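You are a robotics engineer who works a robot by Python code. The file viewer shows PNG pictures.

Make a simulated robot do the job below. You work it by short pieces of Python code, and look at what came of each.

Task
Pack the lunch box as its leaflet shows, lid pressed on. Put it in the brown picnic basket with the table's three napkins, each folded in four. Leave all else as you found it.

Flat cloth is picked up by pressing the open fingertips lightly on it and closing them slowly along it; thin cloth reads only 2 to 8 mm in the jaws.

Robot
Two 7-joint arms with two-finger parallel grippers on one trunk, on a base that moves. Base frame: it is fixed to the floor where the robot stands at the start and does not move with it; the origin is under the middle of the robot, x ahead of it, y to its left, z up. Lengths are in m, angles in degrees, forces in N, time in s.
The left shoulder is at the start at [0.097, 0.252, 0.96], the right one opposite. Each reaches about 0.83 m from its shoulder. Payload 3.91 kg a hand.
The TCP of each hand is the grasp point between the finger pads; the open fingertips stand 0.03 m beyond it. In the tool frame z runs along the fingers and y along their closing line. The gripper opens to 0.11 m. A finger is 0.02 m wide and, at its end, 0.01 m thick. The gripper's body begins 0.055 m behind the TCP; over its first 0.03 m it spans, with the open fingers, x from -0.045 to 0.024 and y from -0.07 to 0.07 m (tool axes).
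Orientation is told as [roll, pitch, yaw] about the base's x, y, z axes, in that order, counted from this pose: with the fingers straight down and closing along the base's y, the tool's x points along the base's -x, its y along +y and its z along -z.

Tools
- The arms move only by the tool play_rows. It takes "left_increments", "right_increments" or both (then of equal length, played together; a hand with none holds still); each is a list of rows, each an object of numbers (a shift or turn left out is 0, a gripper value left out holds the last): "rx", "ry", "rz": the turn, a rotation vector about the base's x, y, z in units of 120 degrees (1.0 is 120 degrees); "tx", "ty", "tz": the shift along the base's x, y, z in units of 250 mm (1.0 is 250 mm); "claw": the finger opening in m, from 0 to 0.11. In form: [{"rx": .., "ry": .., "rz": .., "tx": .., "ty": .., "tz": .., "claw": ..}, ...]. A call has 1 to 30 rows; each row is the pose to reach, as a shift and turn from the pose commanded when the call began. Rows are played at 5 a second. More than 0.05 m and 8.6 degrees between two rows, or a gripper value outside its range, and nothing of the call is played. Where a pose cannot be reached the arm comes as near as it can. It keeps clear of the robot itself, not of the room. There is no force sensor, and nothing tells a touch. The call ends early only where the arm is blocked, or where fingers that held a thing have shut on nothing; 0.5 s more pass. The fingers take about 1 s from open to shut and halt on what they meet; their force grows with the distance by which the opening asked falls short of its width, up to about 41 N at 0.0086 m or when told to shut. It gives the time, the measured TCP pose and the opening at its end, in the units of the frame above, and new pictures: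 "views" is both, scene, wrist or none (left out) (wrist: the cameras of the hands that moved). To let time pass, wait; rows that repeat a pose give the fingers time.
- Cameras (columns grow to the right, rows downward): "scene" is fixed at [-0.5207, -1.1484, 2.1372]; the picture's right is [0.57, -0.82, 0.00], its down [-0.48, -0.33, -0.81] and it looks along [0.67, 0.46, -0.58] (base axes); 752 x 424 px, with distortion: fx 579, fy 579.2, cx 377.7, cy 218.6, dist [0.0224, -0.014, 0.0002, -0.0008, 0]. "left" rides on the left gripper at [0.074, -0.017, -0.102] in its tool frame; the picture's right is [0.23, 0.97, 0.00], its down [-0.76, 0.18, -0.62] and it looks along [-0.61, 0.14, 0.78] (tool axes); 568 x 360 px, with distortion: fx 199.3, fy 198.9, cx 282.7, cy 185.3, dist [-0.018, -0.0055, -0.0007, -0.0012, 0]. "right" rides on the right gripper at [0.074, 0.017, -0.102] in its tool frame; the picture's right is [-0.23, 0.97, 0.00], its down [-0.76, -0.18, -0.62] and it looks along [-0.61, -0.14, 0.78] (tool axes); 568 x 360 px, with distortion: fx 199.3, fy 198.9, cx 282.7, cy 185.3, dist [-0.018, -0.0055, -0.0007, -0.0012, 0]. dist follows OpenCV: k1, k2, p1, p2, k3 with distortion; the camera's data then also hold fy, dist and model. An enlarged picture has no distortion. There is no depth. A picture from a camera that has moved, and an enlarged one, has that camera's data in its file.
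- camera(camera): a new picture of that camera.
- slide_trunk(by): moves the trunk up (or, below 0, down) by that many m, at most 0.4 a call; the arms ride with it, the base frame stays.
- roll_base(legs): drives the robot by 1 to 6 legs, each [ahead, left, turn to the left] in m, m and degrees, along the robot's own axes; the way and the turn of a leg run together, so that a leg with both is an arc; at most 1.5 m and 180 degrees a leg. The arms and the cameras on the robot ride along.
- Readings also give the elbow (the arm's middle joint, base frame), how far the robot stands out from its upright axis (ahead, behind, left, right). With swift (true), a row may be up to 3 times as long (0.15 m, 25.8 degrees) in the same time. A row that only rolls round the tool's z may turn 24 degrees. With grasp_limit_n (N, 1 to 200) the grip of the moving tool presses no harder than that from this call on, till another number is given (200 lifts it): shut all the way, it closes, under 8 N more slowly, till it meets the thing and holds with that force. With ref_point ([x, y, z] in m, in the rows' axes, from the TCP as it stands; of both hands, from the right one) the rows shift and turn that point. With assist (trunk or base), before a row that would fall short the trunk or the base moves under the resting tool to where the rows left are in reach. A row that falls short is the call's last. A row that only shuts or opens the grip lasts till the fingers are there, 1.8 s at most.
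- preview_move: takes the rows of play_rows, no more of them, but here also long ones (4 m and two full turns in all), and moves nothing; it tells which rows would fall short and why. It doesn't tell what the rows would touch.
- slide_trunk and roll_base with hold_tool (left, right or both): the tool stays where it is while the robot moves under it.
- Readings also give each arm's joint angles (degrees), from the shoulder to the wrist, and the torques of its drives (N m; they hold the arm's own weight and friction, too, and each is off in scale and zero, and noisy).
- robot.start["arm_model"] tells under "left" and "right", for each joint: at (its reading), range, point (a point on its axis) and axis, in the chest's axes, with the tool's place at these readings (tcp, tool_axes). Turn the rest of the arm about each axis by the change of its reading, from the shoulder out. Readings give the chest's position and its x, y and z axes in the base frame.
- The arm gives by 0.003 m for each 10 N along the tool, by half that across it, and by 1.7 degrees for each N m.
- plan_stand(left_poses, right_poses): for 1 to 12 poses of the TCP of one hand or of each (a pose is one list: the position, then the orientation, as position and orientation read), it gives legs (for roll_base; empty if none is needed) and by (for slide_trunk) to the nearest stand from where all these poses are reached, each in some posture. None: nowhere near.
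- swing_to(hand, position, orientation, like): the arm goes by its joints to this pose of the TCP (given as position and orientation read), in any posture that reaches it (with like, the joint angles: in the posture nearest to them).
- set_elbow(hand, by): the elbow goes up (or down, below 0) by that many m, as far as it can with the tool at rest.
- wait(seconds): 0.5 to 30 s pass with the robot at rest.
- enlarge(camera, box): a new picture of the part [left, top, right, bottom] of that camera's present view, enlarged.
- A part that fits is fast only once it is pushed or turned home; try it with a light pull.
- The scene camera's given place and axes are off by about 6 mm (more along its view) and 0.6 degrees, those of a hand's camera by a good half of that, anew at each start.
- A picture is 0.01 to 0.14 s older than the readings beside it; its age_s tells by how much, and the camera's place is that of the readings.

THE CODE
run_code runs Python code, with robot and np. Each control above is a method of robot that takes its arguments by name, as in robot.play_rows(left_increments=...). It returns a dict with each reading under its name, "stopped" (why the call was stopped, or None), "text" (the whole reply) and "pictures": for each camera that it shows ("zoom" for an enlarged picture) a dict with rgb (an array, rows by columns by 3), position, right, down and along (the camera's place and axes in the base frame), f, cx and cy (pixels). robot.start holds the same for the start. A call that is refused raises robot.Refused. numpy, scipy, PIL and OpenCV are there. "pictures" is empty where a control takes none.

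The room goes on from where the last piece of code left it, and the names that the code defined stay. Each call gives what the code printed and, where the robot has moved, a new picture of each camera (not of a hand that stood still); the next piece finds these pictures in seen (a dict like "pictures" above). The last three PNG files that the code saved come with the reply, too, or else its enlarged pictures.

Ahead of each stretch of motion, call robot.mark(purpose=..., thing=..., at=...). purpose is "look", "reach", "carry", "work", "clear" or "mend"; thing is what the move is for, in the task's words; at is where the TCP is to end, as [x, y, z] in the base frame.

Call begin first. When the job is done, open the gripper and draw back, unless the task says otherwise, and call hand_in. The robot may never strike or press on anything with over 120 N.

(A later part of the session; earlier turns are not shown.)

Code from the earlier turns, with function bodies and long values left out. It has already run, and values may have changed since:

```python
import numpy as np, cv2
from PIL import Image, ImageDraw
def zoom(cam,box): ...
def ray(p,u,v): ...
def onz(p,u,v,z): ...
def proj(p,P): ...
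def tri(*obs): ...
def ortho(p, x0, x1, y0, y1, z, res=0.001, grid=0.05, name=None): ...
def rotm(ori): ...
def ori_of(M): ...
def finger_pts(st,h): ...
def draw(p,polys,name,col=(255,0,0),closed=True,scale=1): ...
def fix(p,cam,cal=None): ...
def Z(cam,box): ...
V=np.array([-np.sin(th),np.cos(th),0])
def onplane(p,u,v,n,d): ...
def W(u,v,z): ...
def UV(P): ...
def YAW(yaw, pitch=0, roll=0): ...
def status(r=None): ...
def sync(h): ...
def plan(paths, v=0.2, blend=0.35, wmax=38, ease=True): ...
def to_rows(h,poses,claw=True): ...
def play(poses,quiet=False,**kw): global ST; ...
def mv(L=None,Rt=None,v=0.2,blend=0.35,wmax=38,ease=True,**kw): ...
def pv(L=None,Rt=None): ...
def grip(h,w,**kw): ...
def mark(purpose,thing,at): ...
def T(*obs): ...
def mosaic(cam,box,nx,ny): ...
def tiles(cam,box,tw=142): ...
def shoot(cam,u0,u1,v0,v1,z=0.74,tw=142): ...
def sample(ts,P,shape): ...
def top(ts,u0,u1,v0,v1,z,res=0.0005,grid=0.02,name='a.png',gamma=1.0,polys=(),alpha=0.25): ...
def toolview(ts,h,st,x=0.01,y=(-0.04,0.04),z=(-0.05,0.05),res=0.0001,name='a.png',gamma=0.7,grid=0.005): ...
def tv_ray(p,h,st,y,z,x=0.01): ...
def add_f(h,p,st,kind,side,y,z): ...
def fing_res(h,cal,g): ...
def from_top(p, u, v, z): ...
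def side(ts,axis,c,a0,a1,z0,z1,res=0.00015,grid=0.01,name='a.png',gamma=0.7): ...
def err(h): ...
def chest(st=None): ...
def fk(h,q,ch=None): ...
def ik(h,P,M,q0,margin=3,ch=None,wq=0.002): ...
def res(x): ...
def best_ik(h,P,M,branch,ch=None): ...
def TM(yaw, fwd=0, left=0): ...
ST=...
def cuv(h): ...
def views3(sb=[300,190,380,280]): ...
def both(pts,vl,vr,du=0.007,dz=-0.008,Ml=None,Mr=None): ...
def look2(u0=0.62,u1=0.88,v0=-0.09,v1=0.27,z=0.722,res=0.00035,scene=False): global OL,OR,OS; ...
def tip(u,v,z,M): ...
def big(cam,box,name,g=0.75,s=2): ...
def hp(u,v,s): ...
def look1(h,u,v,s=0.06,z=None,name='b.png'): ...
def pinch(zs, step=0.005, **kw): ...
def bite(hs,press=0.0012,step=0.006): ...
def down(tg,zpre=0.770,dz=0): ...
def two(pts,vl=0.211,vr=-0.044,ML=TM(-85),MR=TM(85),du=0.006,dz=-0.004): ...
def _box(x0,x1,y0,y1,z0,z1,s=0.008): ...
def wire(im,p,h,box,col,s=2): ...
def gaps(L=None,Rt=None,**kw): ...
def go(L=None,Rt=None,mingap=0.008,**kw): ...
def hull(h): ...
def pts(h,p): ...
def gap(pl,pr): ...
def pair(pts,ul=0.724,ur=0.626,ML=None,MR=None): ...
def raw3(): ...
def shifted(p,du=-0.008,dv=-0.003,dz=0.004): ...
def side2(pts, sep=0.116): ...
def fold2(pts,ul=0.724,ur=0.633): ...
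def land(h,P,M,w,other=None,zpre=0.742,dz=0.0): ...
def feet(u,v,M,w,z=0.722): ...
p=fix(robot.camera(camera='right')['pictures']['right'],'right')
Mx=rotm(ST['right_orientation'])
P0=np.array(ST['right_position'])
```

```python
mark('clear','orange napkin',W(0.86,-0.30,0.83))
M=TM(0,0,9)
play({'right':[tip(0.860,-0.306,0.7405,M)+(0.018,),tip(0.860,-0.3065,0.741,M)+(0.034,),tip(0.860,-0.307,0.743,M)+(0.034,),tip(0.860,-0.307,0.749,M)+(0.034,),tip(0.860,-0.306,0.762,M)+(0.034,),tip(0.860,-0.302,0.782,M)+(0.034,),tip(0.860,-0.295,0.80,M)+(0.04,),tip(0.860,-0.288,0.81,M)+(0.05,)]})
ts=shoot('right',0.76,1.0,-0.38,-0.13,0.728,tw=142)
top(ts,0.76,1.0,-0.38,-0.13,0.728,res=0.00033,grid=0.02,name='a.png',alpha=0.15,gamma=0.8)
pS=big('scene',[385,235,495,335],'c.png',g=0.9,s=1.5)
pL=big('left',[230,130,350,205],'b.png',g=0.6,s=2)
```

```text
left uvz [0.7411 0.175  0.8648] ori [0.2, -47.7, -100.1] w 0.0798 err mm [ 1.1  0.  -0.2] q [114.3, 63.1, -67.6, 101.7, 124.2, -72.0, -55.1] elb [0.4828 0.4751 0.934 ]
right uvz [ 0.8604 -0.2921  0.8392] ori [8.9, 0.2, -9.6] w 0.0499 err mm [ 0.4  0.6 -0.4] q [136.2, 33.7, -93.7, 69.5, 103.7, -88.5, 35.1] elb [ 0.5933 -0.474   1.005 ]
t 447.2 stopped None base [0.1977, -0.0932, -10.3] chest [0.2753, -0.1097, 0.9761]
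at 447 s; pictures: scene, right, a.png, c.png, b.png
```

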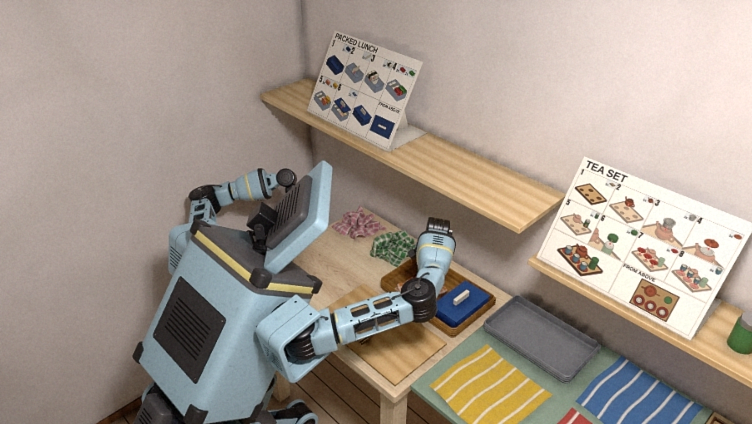

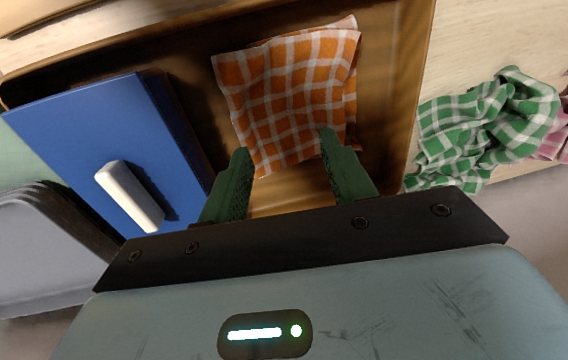

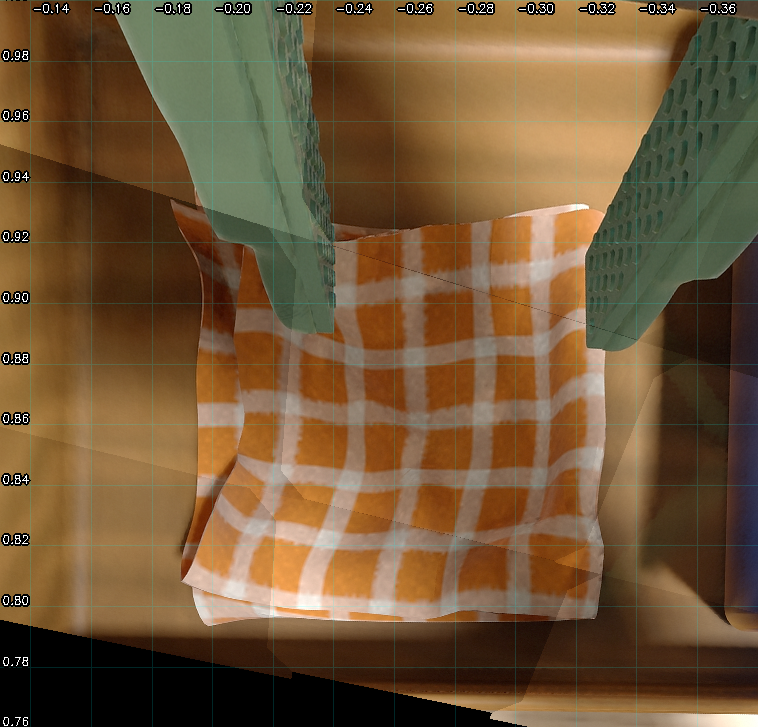

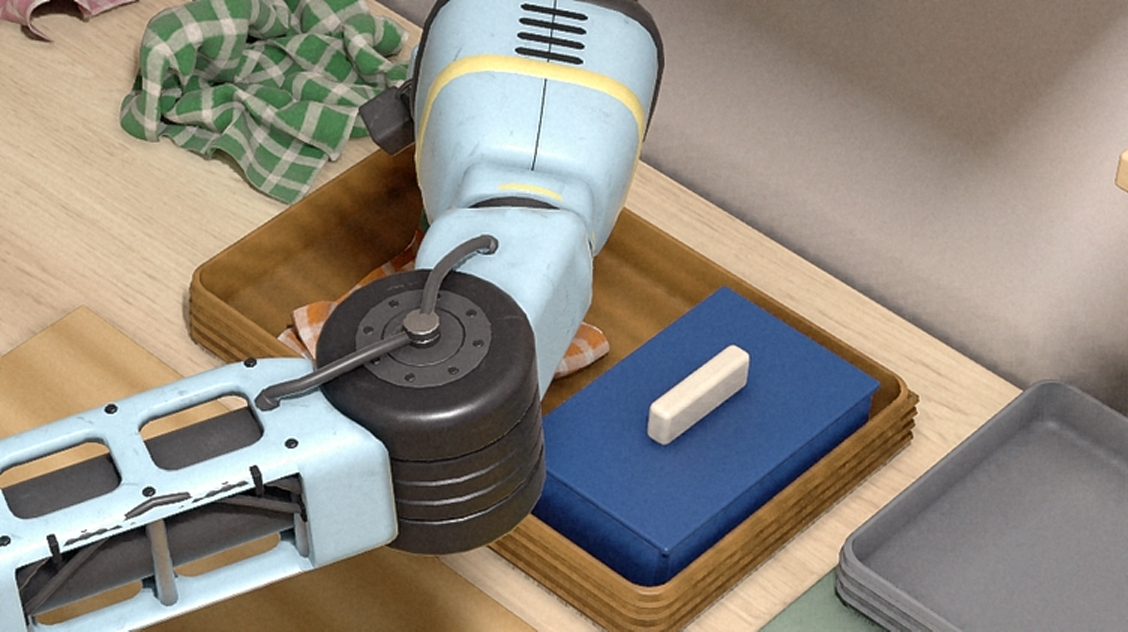

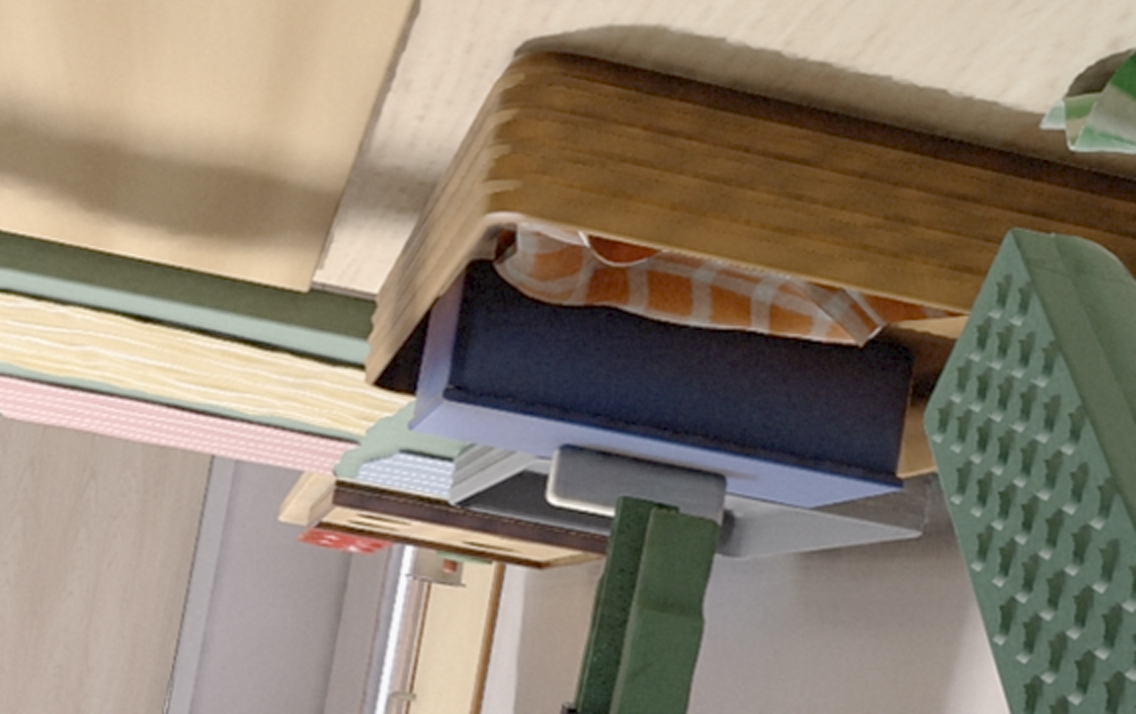

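```python
gS=big('scene',[366,226,434,268],'c.png',g=0.9,s=1.6)
gR=big('right',[395,55,568,205],'a.png',g=0.85,s=2)
gL=big('left',[340,100,480,180],'b.png',g=0.7,s=2)
```

```text
at 447 s; pictures: c.png, a.png, b.png
```

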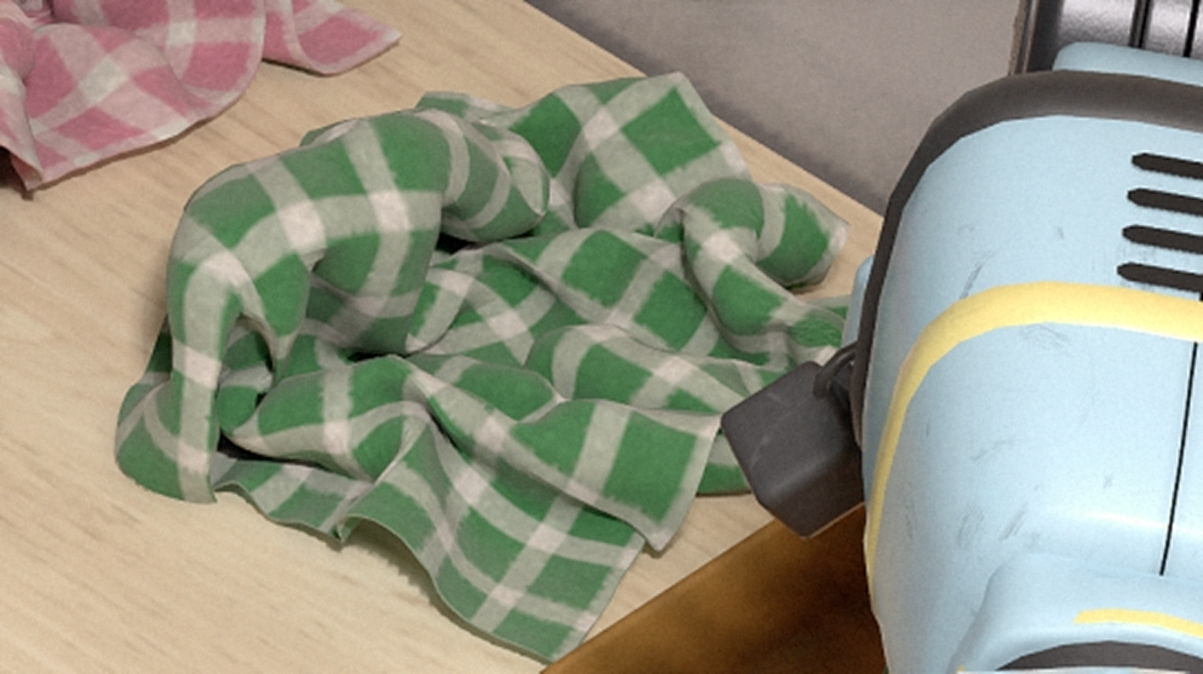

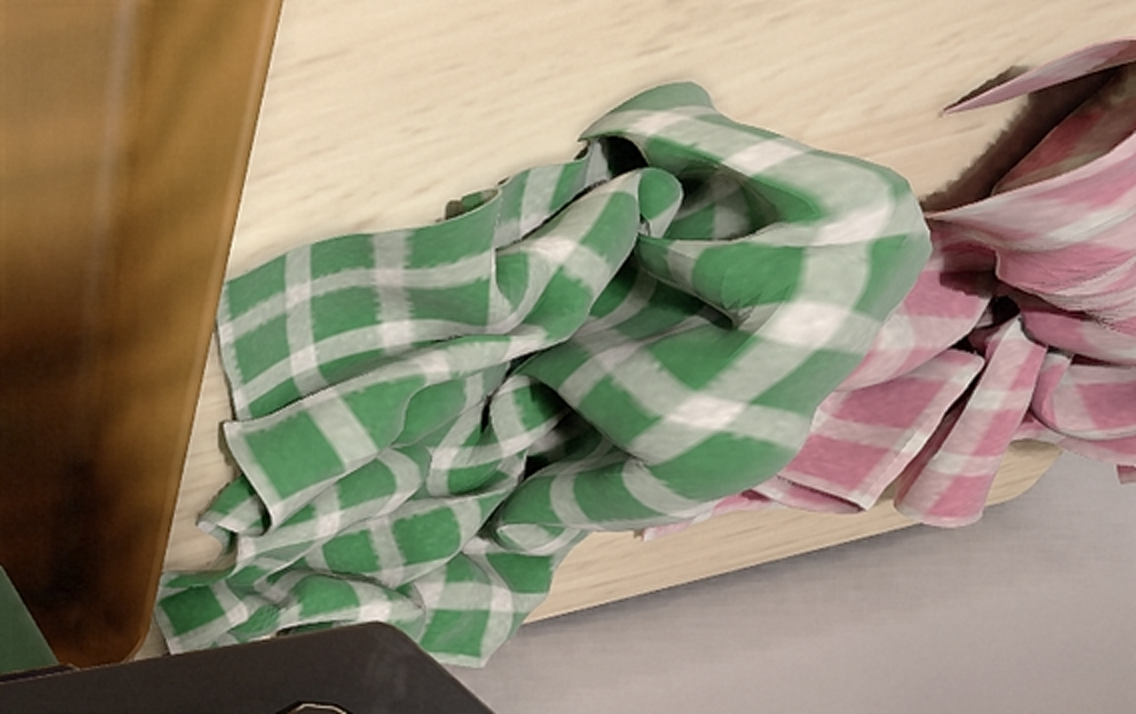

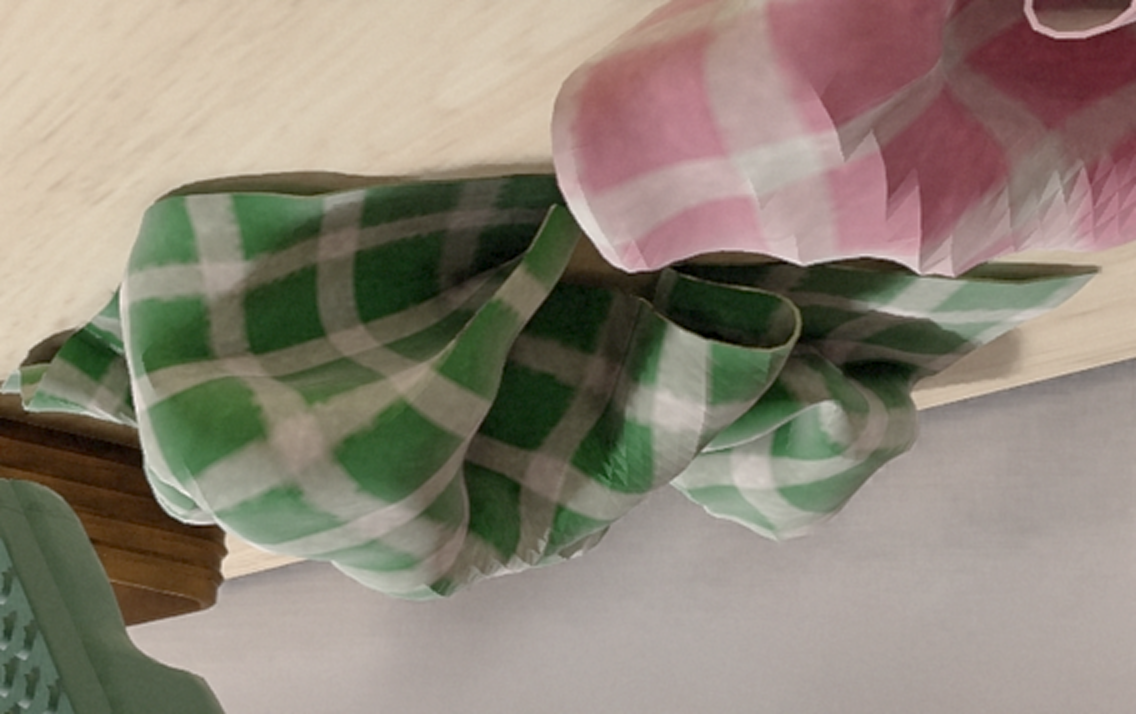

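```python
mark('reach','green napkin',W(0.90,-0.103,0.748))
go(L=[(W(0.82,0.145,0.86),TM(-85,2,-28),0.07),tip(0.915,0.085,0.815,TM(-80,5,-10))+(0.07,)],Rt=[tip(0.875,-0.20,0.812,TM(28,1,8))+(0.05,),tip(0.895,-0.108,0.795,TM(55,2,5))+(0.05,)],v=0.14)
look2(0.84,1.09,-0.16,0.14,z=0.722,res=0.00033)
```

```text
every row is in reach
left uvz [0.9128 0.0906 0.8444] ori [3.4, -10.8, -90.3] w 0.0719 err mm [ 0.4  0.4 -0. ] q [131.0, 20.0, -83.2, 54.8, 93.2, -88.3, -44.4] elb [0.6309 0.2747 0.9869]
right uvz [ 0.8941 -0.1098  0.8246] ori [1.3, -4.9, 45.0] w 0.0499 err mm [ 0.1  0.8 -0.3] q [133.1, 3.2, -91.6, 44.4, 97.2, -88.6, -14.2] elb [ 0.6362 -0.3032  0.9951]
t 449.4 stopped None base [0.1977, -0.0932, -10.3] chest [0.2753, -0.1094, 0.9766]
cams [0.8759 0.1762 0.9306] [ 0.8402 -0.1674  0.9184]
at 449 s; pictures: scene, right, left, a.png, b.png
```

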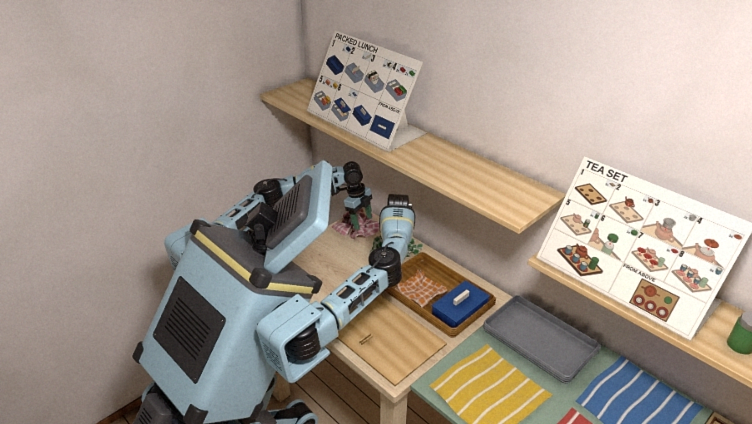

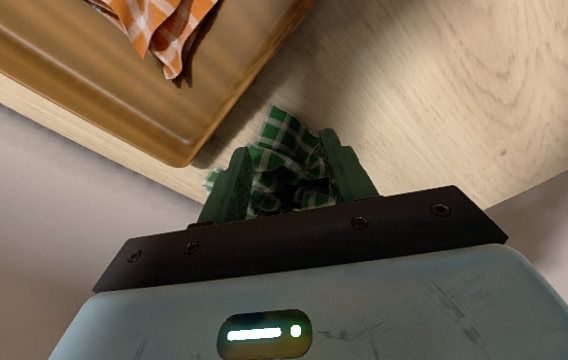

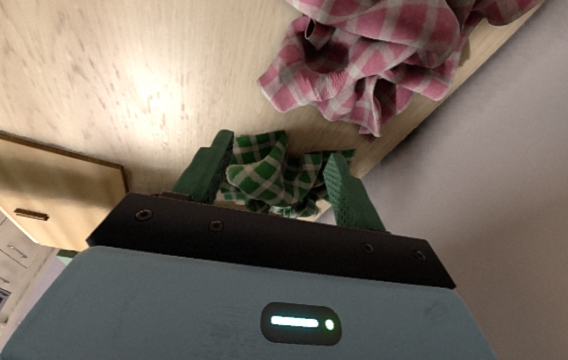

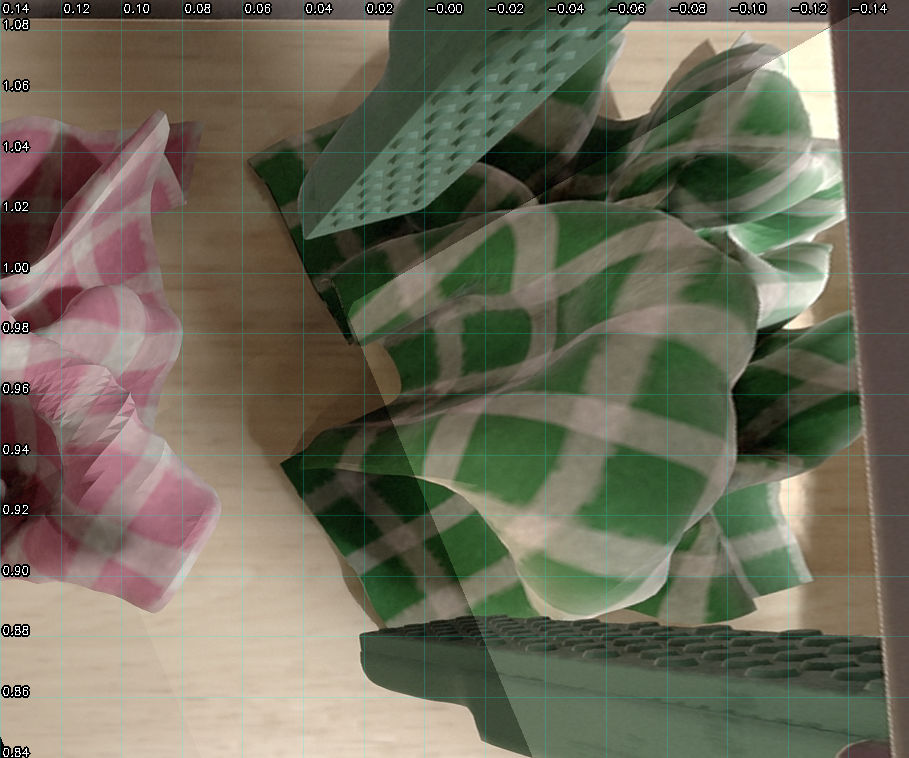

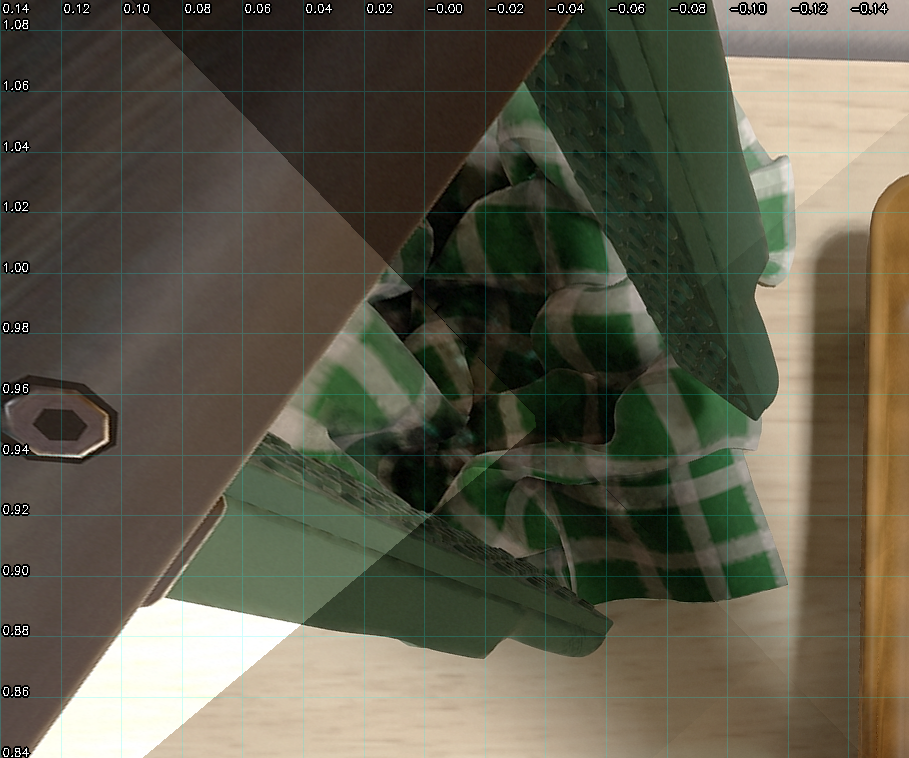

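```python
gL=big('left',[232,122,322,179],'b.png',g=0.5,s=2)
gR=big('right',[235,90,355,165],'a.png',g=0.6,s=2)
kL=big('left',[245,0,480,150],'c.png',g=0.7,s=2)
```

```text
at 449 s; pictures: b.png, a.png, c.png
```

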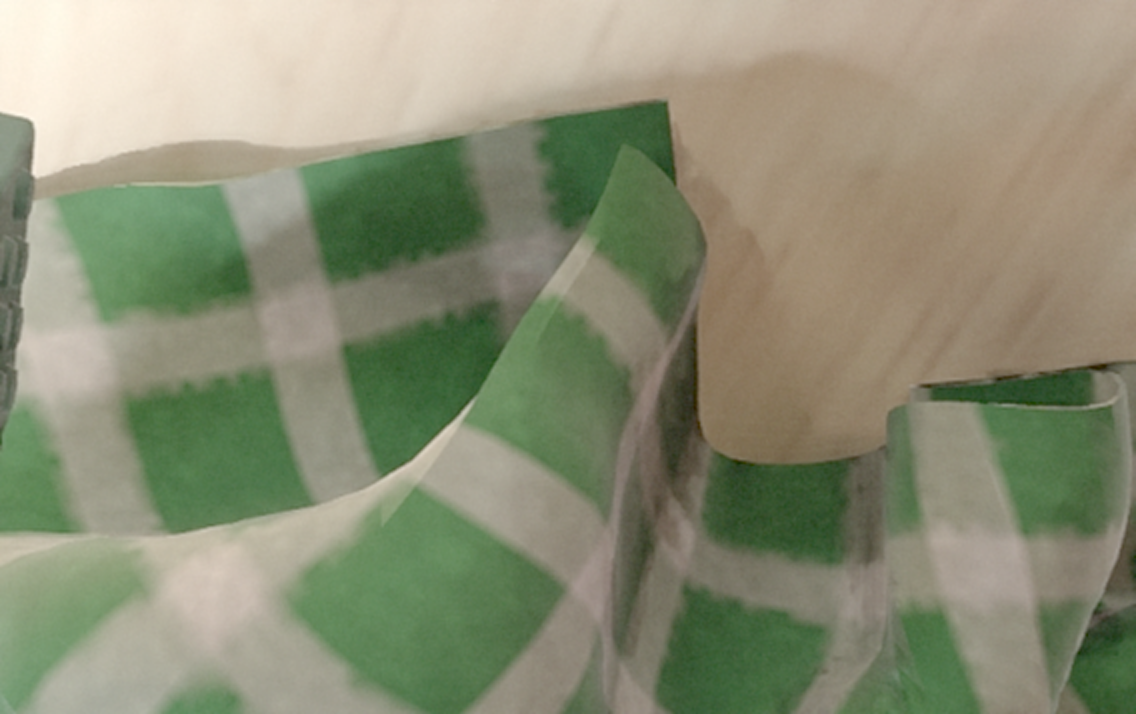

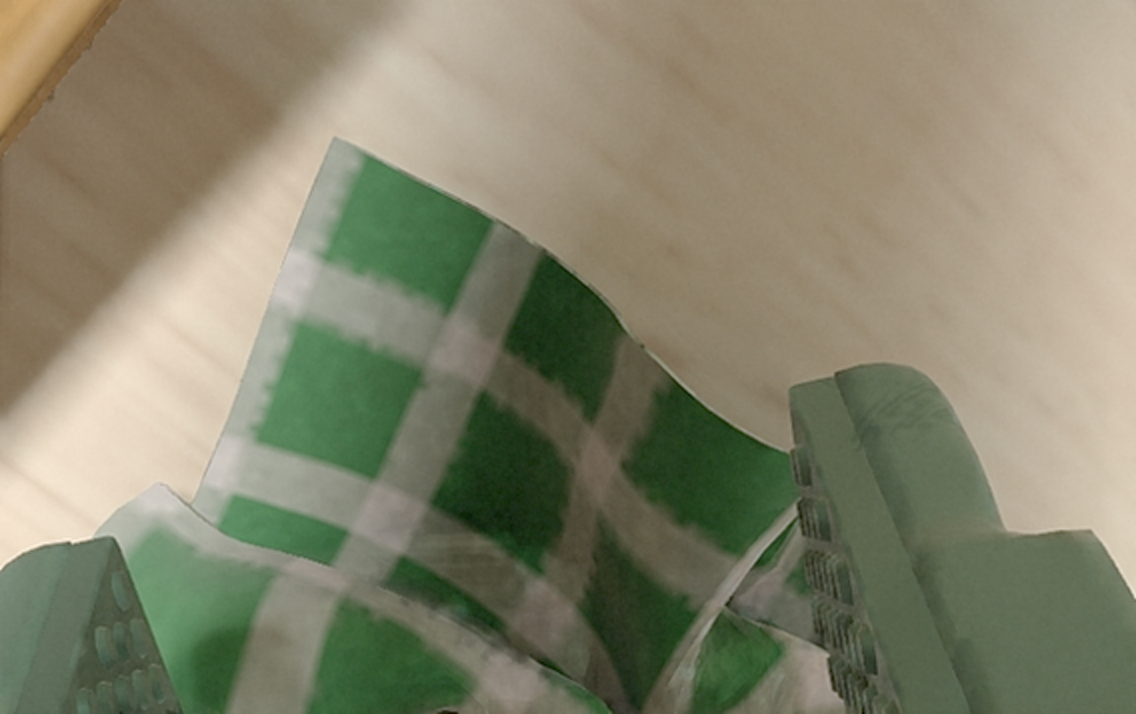

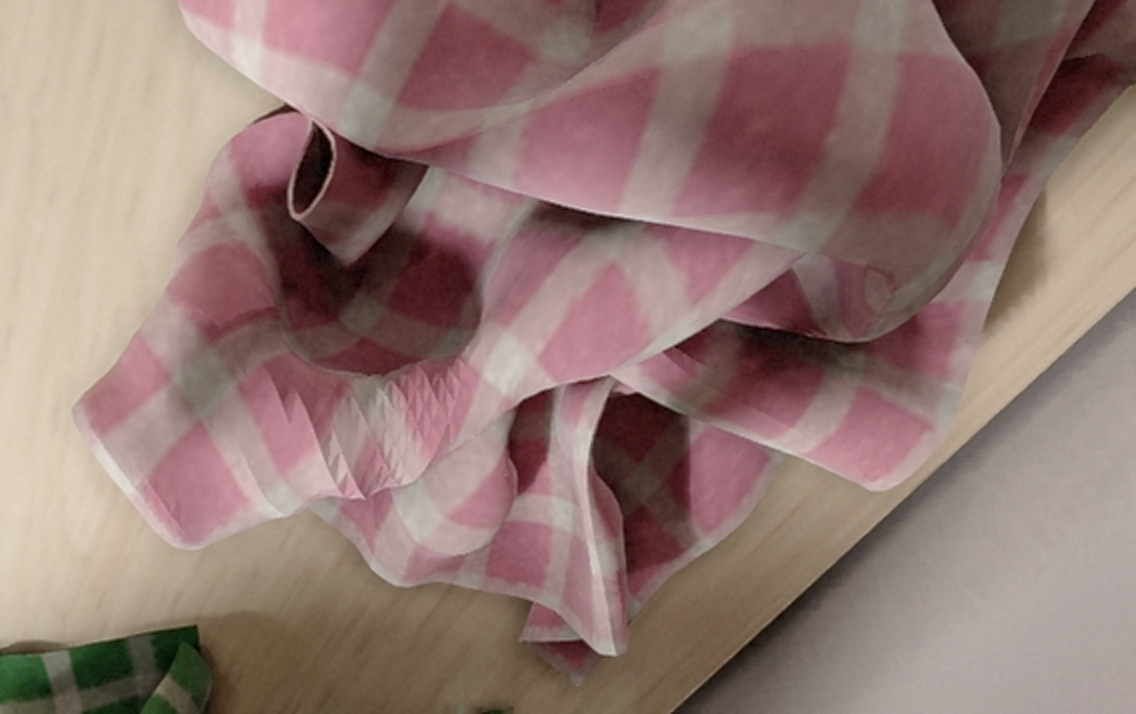

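```python
c=UV(onz(gR,*hp(335,137,2),0.7205)); print(c)
P=(c[0]+0.0048,c[1]+0.0088)
land('right',P,TM(61),0.046)
bite(['right'],step=0.08)
gR=big('right',[215,90,375,190],'a.png',g=0.6,s=2)
```

```text
[ 0.8976 -0.1194  0.7205]
every row is in reach
right [-0.3  0.2 -0.5] 0.747
pinch {'right': (0.0017, array([-0.7,  0.6,  0.8]))} 1.0 s
at 452 s; pictures: scene, right, a.png
```

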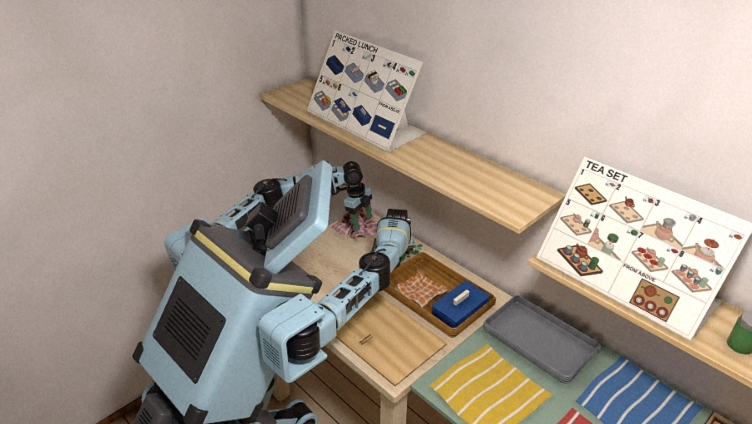

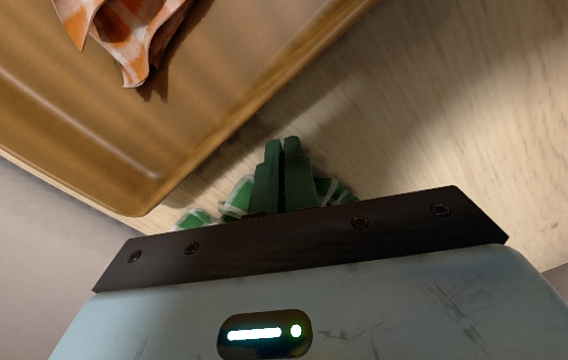

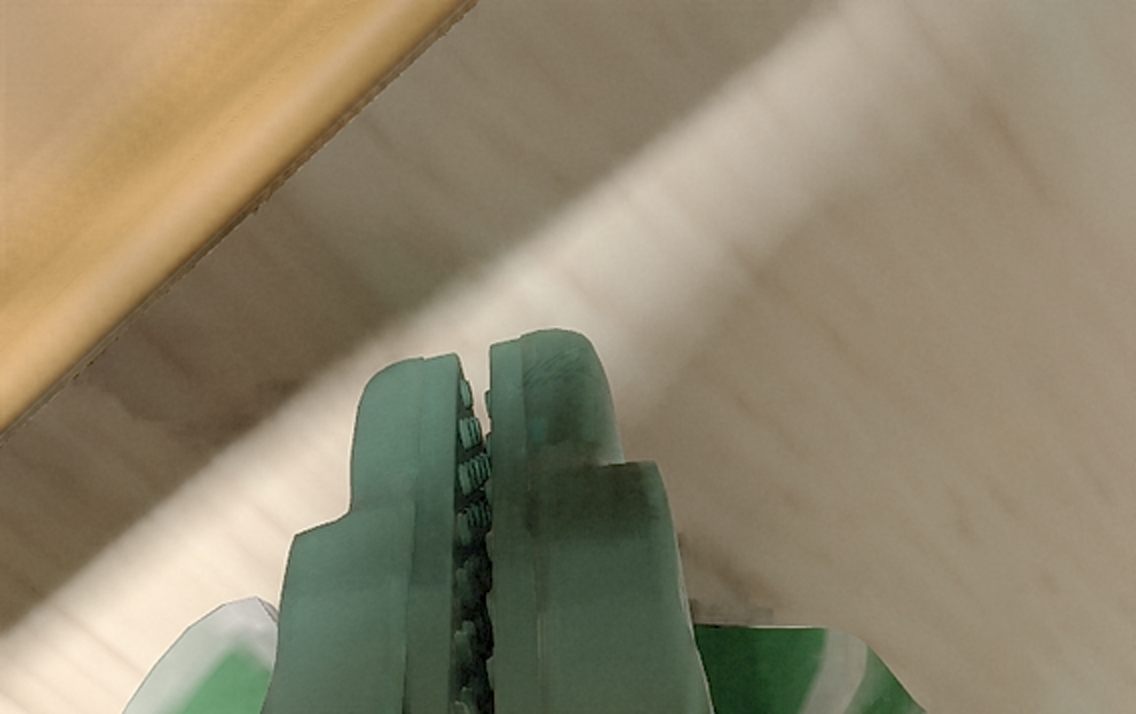

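```python
mark('work','green napkin',W(0.765,-0.03,1.06))
go(L=[(W(0.89,0.12,0.845),TM(-82,4,-18)),(W(0.855,0.16,0.84),TM(-85,3,-30)),(W(0.82,0.18,0.83),TM(-88,1,-42)),(W(0.79,0.185,0.82),TM(-90,0,-52),0.07)],
   Rt=[(W(0.888,-0.102,0.80),TM(64,2,0)),(W(0.82,-0.07,0.868),TM(74,4,0)),(W(0.772,-0.042,0.95),TM(83,2,0)),(W(0.765,-0.03,1.06),TM(88))],v=0.14)
gR=big('right',[200,90,400,215],'a.png',g=0.7,s=2)
gL=big('left',[180,70,400,225],'b.png',g=0.6,s=2)
gS=big('scene',[310,195,410,275],'c.png',g=0.9,s=1.6)
```

```text
every row is in reach
left uvz [0.7905 0.1844 0.8198] ori [0.0, -52.0, -100.1] w 0.0719 err mm [ 0.5 -0.6 -0.2] q [108.5, 56.8, -66.6, 87.5, 125.9, -72.5, -66.5] elb [0.5079 0.454  0.9069]
right uvz [ 0.7643 -0.0299  1.0601] ori [-0.3, 0.3, 78.2] w 0.0017 err mm [-0.7  0.1  0.1] q [156.3, -5.7, -81.8, 47.0, 108.2, -112.5, -30.3] elb [ 0.5905 -0.2514  1.124 ]
t 455.8 stopped None base [0.1977, -0.0933, -10.3] chest [0.2754, -0.1096, 0.9758]
at 457 s; pictures: scene, right, left, a.png, b.png, c.png
```

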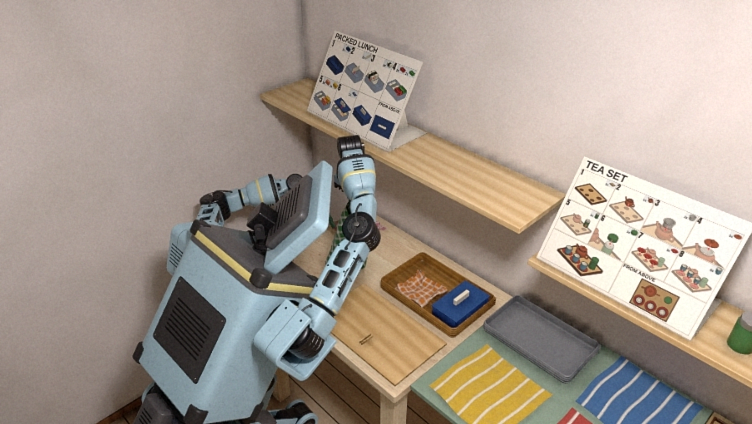

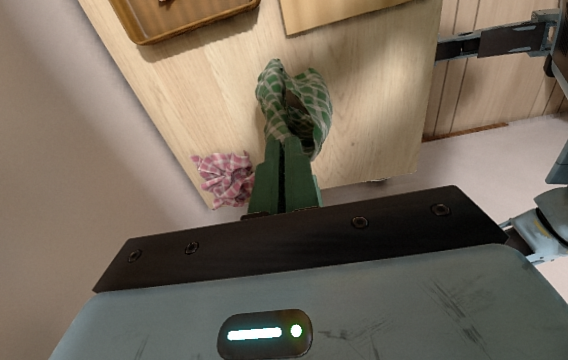

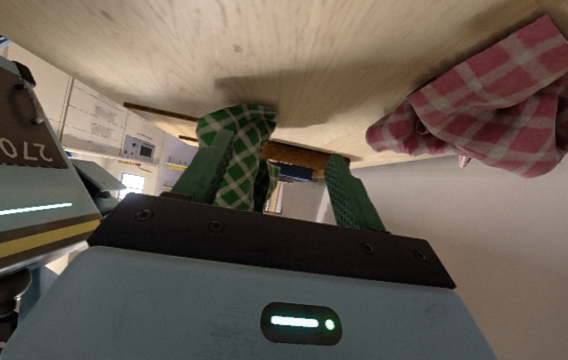

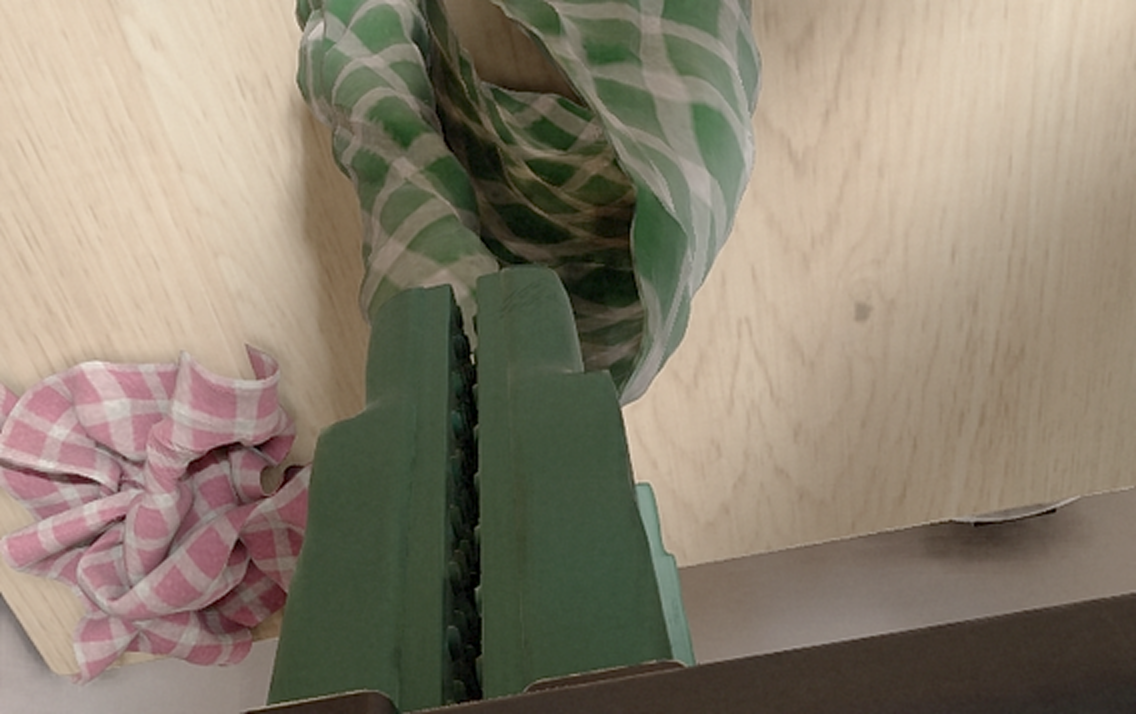

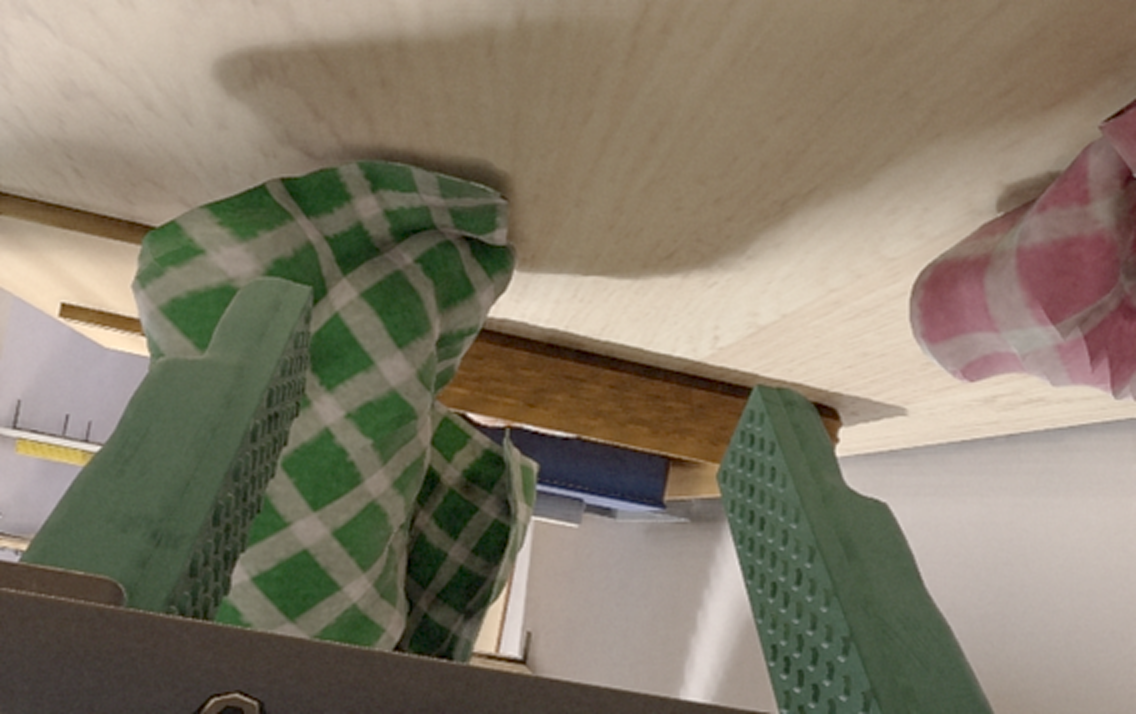

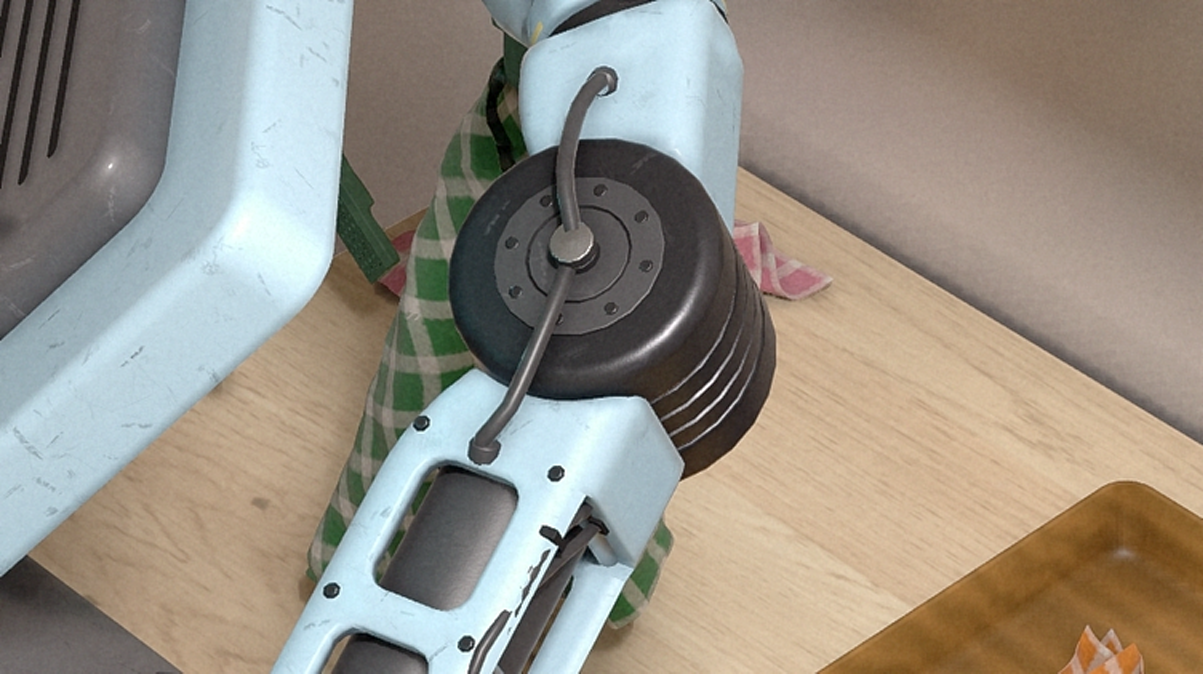

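```python
gR=big('right',[235,50,355,126],'a.png',g=0.6,s=2)
gR2=big('right',[235,95,355,171],'c.png',g=0.6,s=2)
gL=big('left',[190,95,330,215],'b.png',g=0.5,s=2)
print(UV(gR['position']),UV(gL['position']))
```

```text
[ 0.7481 -0.0996  1.1596] [0.7744 0.31   0.8256]
at 458 s; pictures: a.png, c.png, b.png
```

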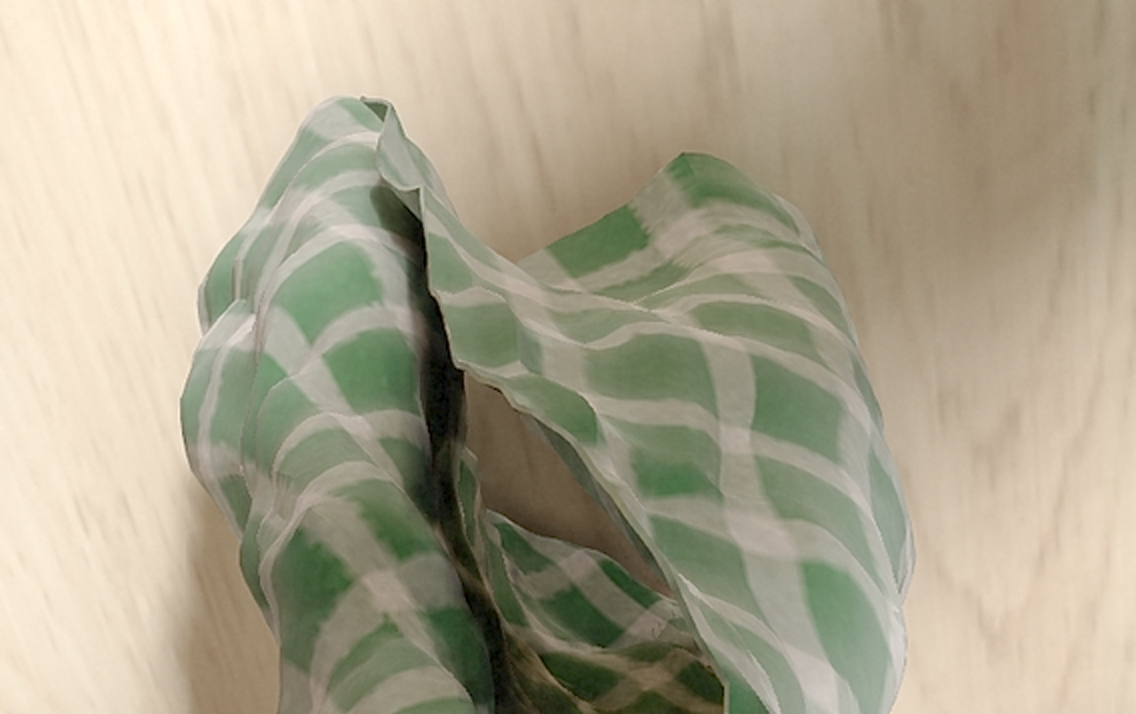

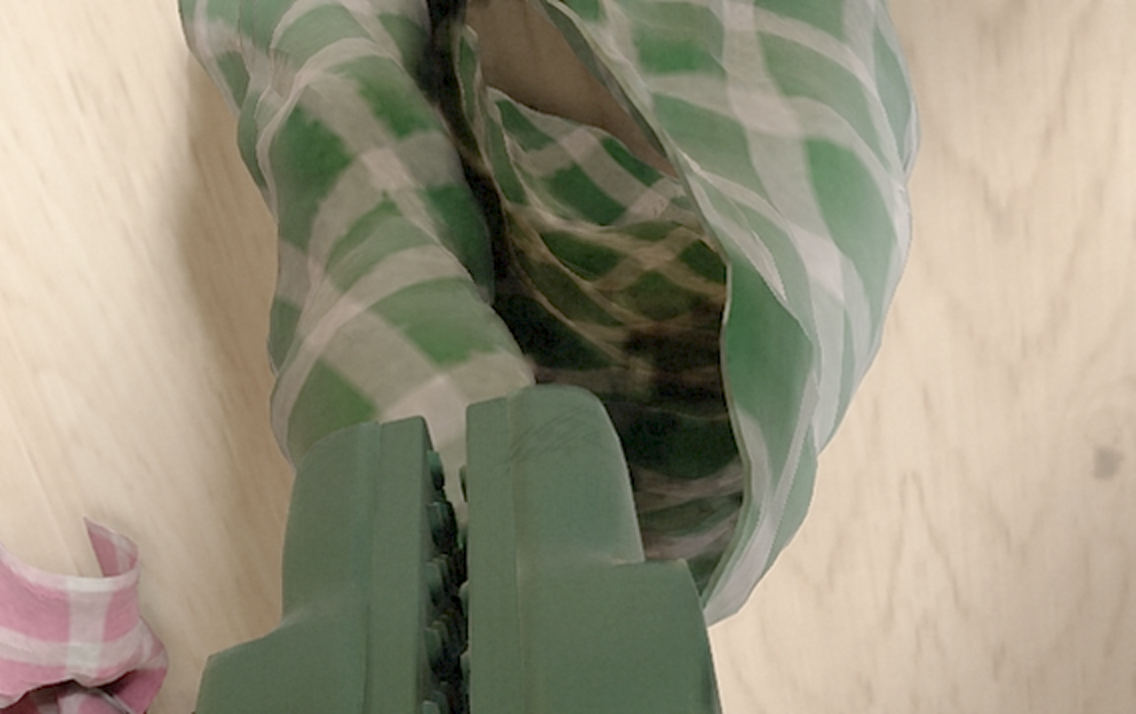

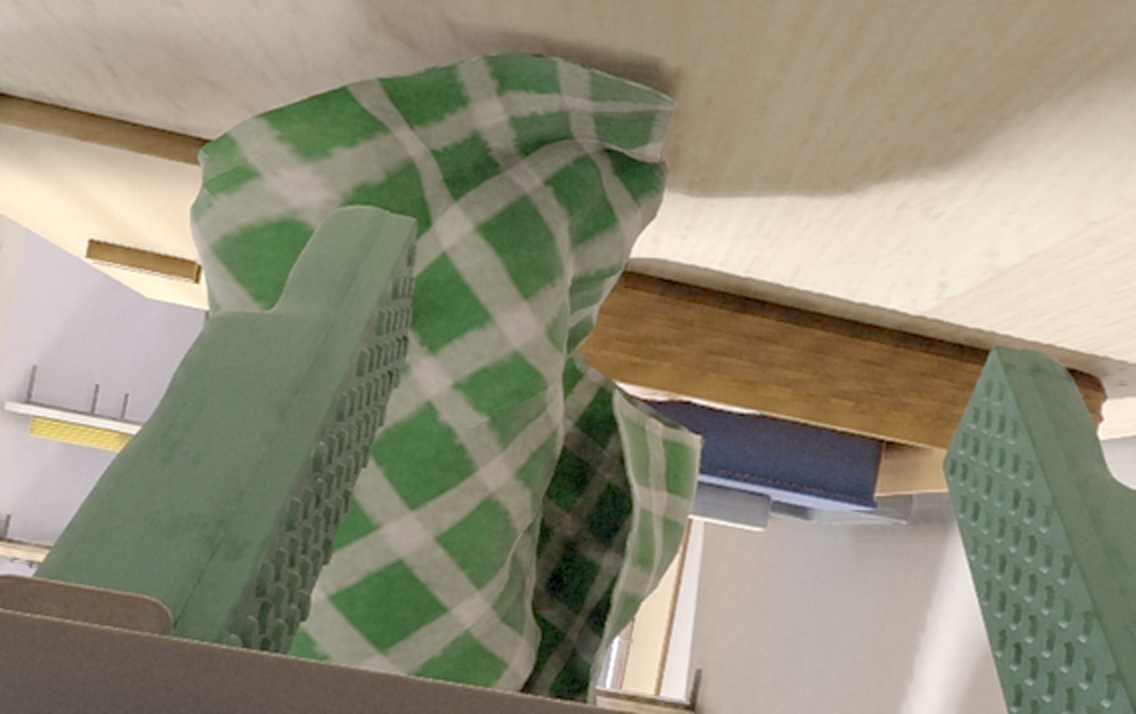

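```python
gL2=big('left',[235,150,330,210],'b.png',g=0.5,s=2)
o,d=ray(gL,*hp(702,437,2))
sR=shifted(gR)
im=cv2.resize((255*(gR['rgb']/255.)**0.6).astype(np.uint8),None,fx=2,fy=2,interpolation=cv2.INTER_CUBIC)
for px,col in (((702,437),(255,0,0)),((612,385),(0,0,255)),((578,348),(255,255,0))):
    o,d=ray(gL,*hp(*px,2))
    for vv in np.arange(0.02,-0.10,-0.01):
        X=o+d*(vv-o@V)/(d@V); q=(proj(sR,X[None])[0]+.5)*2-.5
        cv2.circle(im,(int(q[0]),int(q[1])),3,col,-1); cv2.putText(im,'%.2f'%vv,(int(q[0])+5,int(q[1])),0,0.4,col,1)
        if col[0]==255 and col[1]==0: print(np.round(UV(X),4))
Image.fromarray(im).save('a.png')
gS=big('scene',[345,240,385,272],'c.png',g=0.8,s=1.5)
```

```text
[0.8109 0.02   0.7994]
[0.8122 0.01   0.7985]
[ 0.8135 -0.      0.7976]
[ 0.8147 -0.01    0.7967]
[ 0.816  -0.02    0.7958]
[ 0.8172 -0.03    0.7949]
[ 0.8185 -0.04    0.794 ]
[ 0.8198 -0.05    0.7931]
[ 0.821  -0.06    0.7922]
[ 0.8223 -0.07    0.7913]
[ 0.8235 -0.08    0.7904]
[ 0.8248 -0.09    0.7895]
at 458 s; pictures: b.png, a.png, c.png
```

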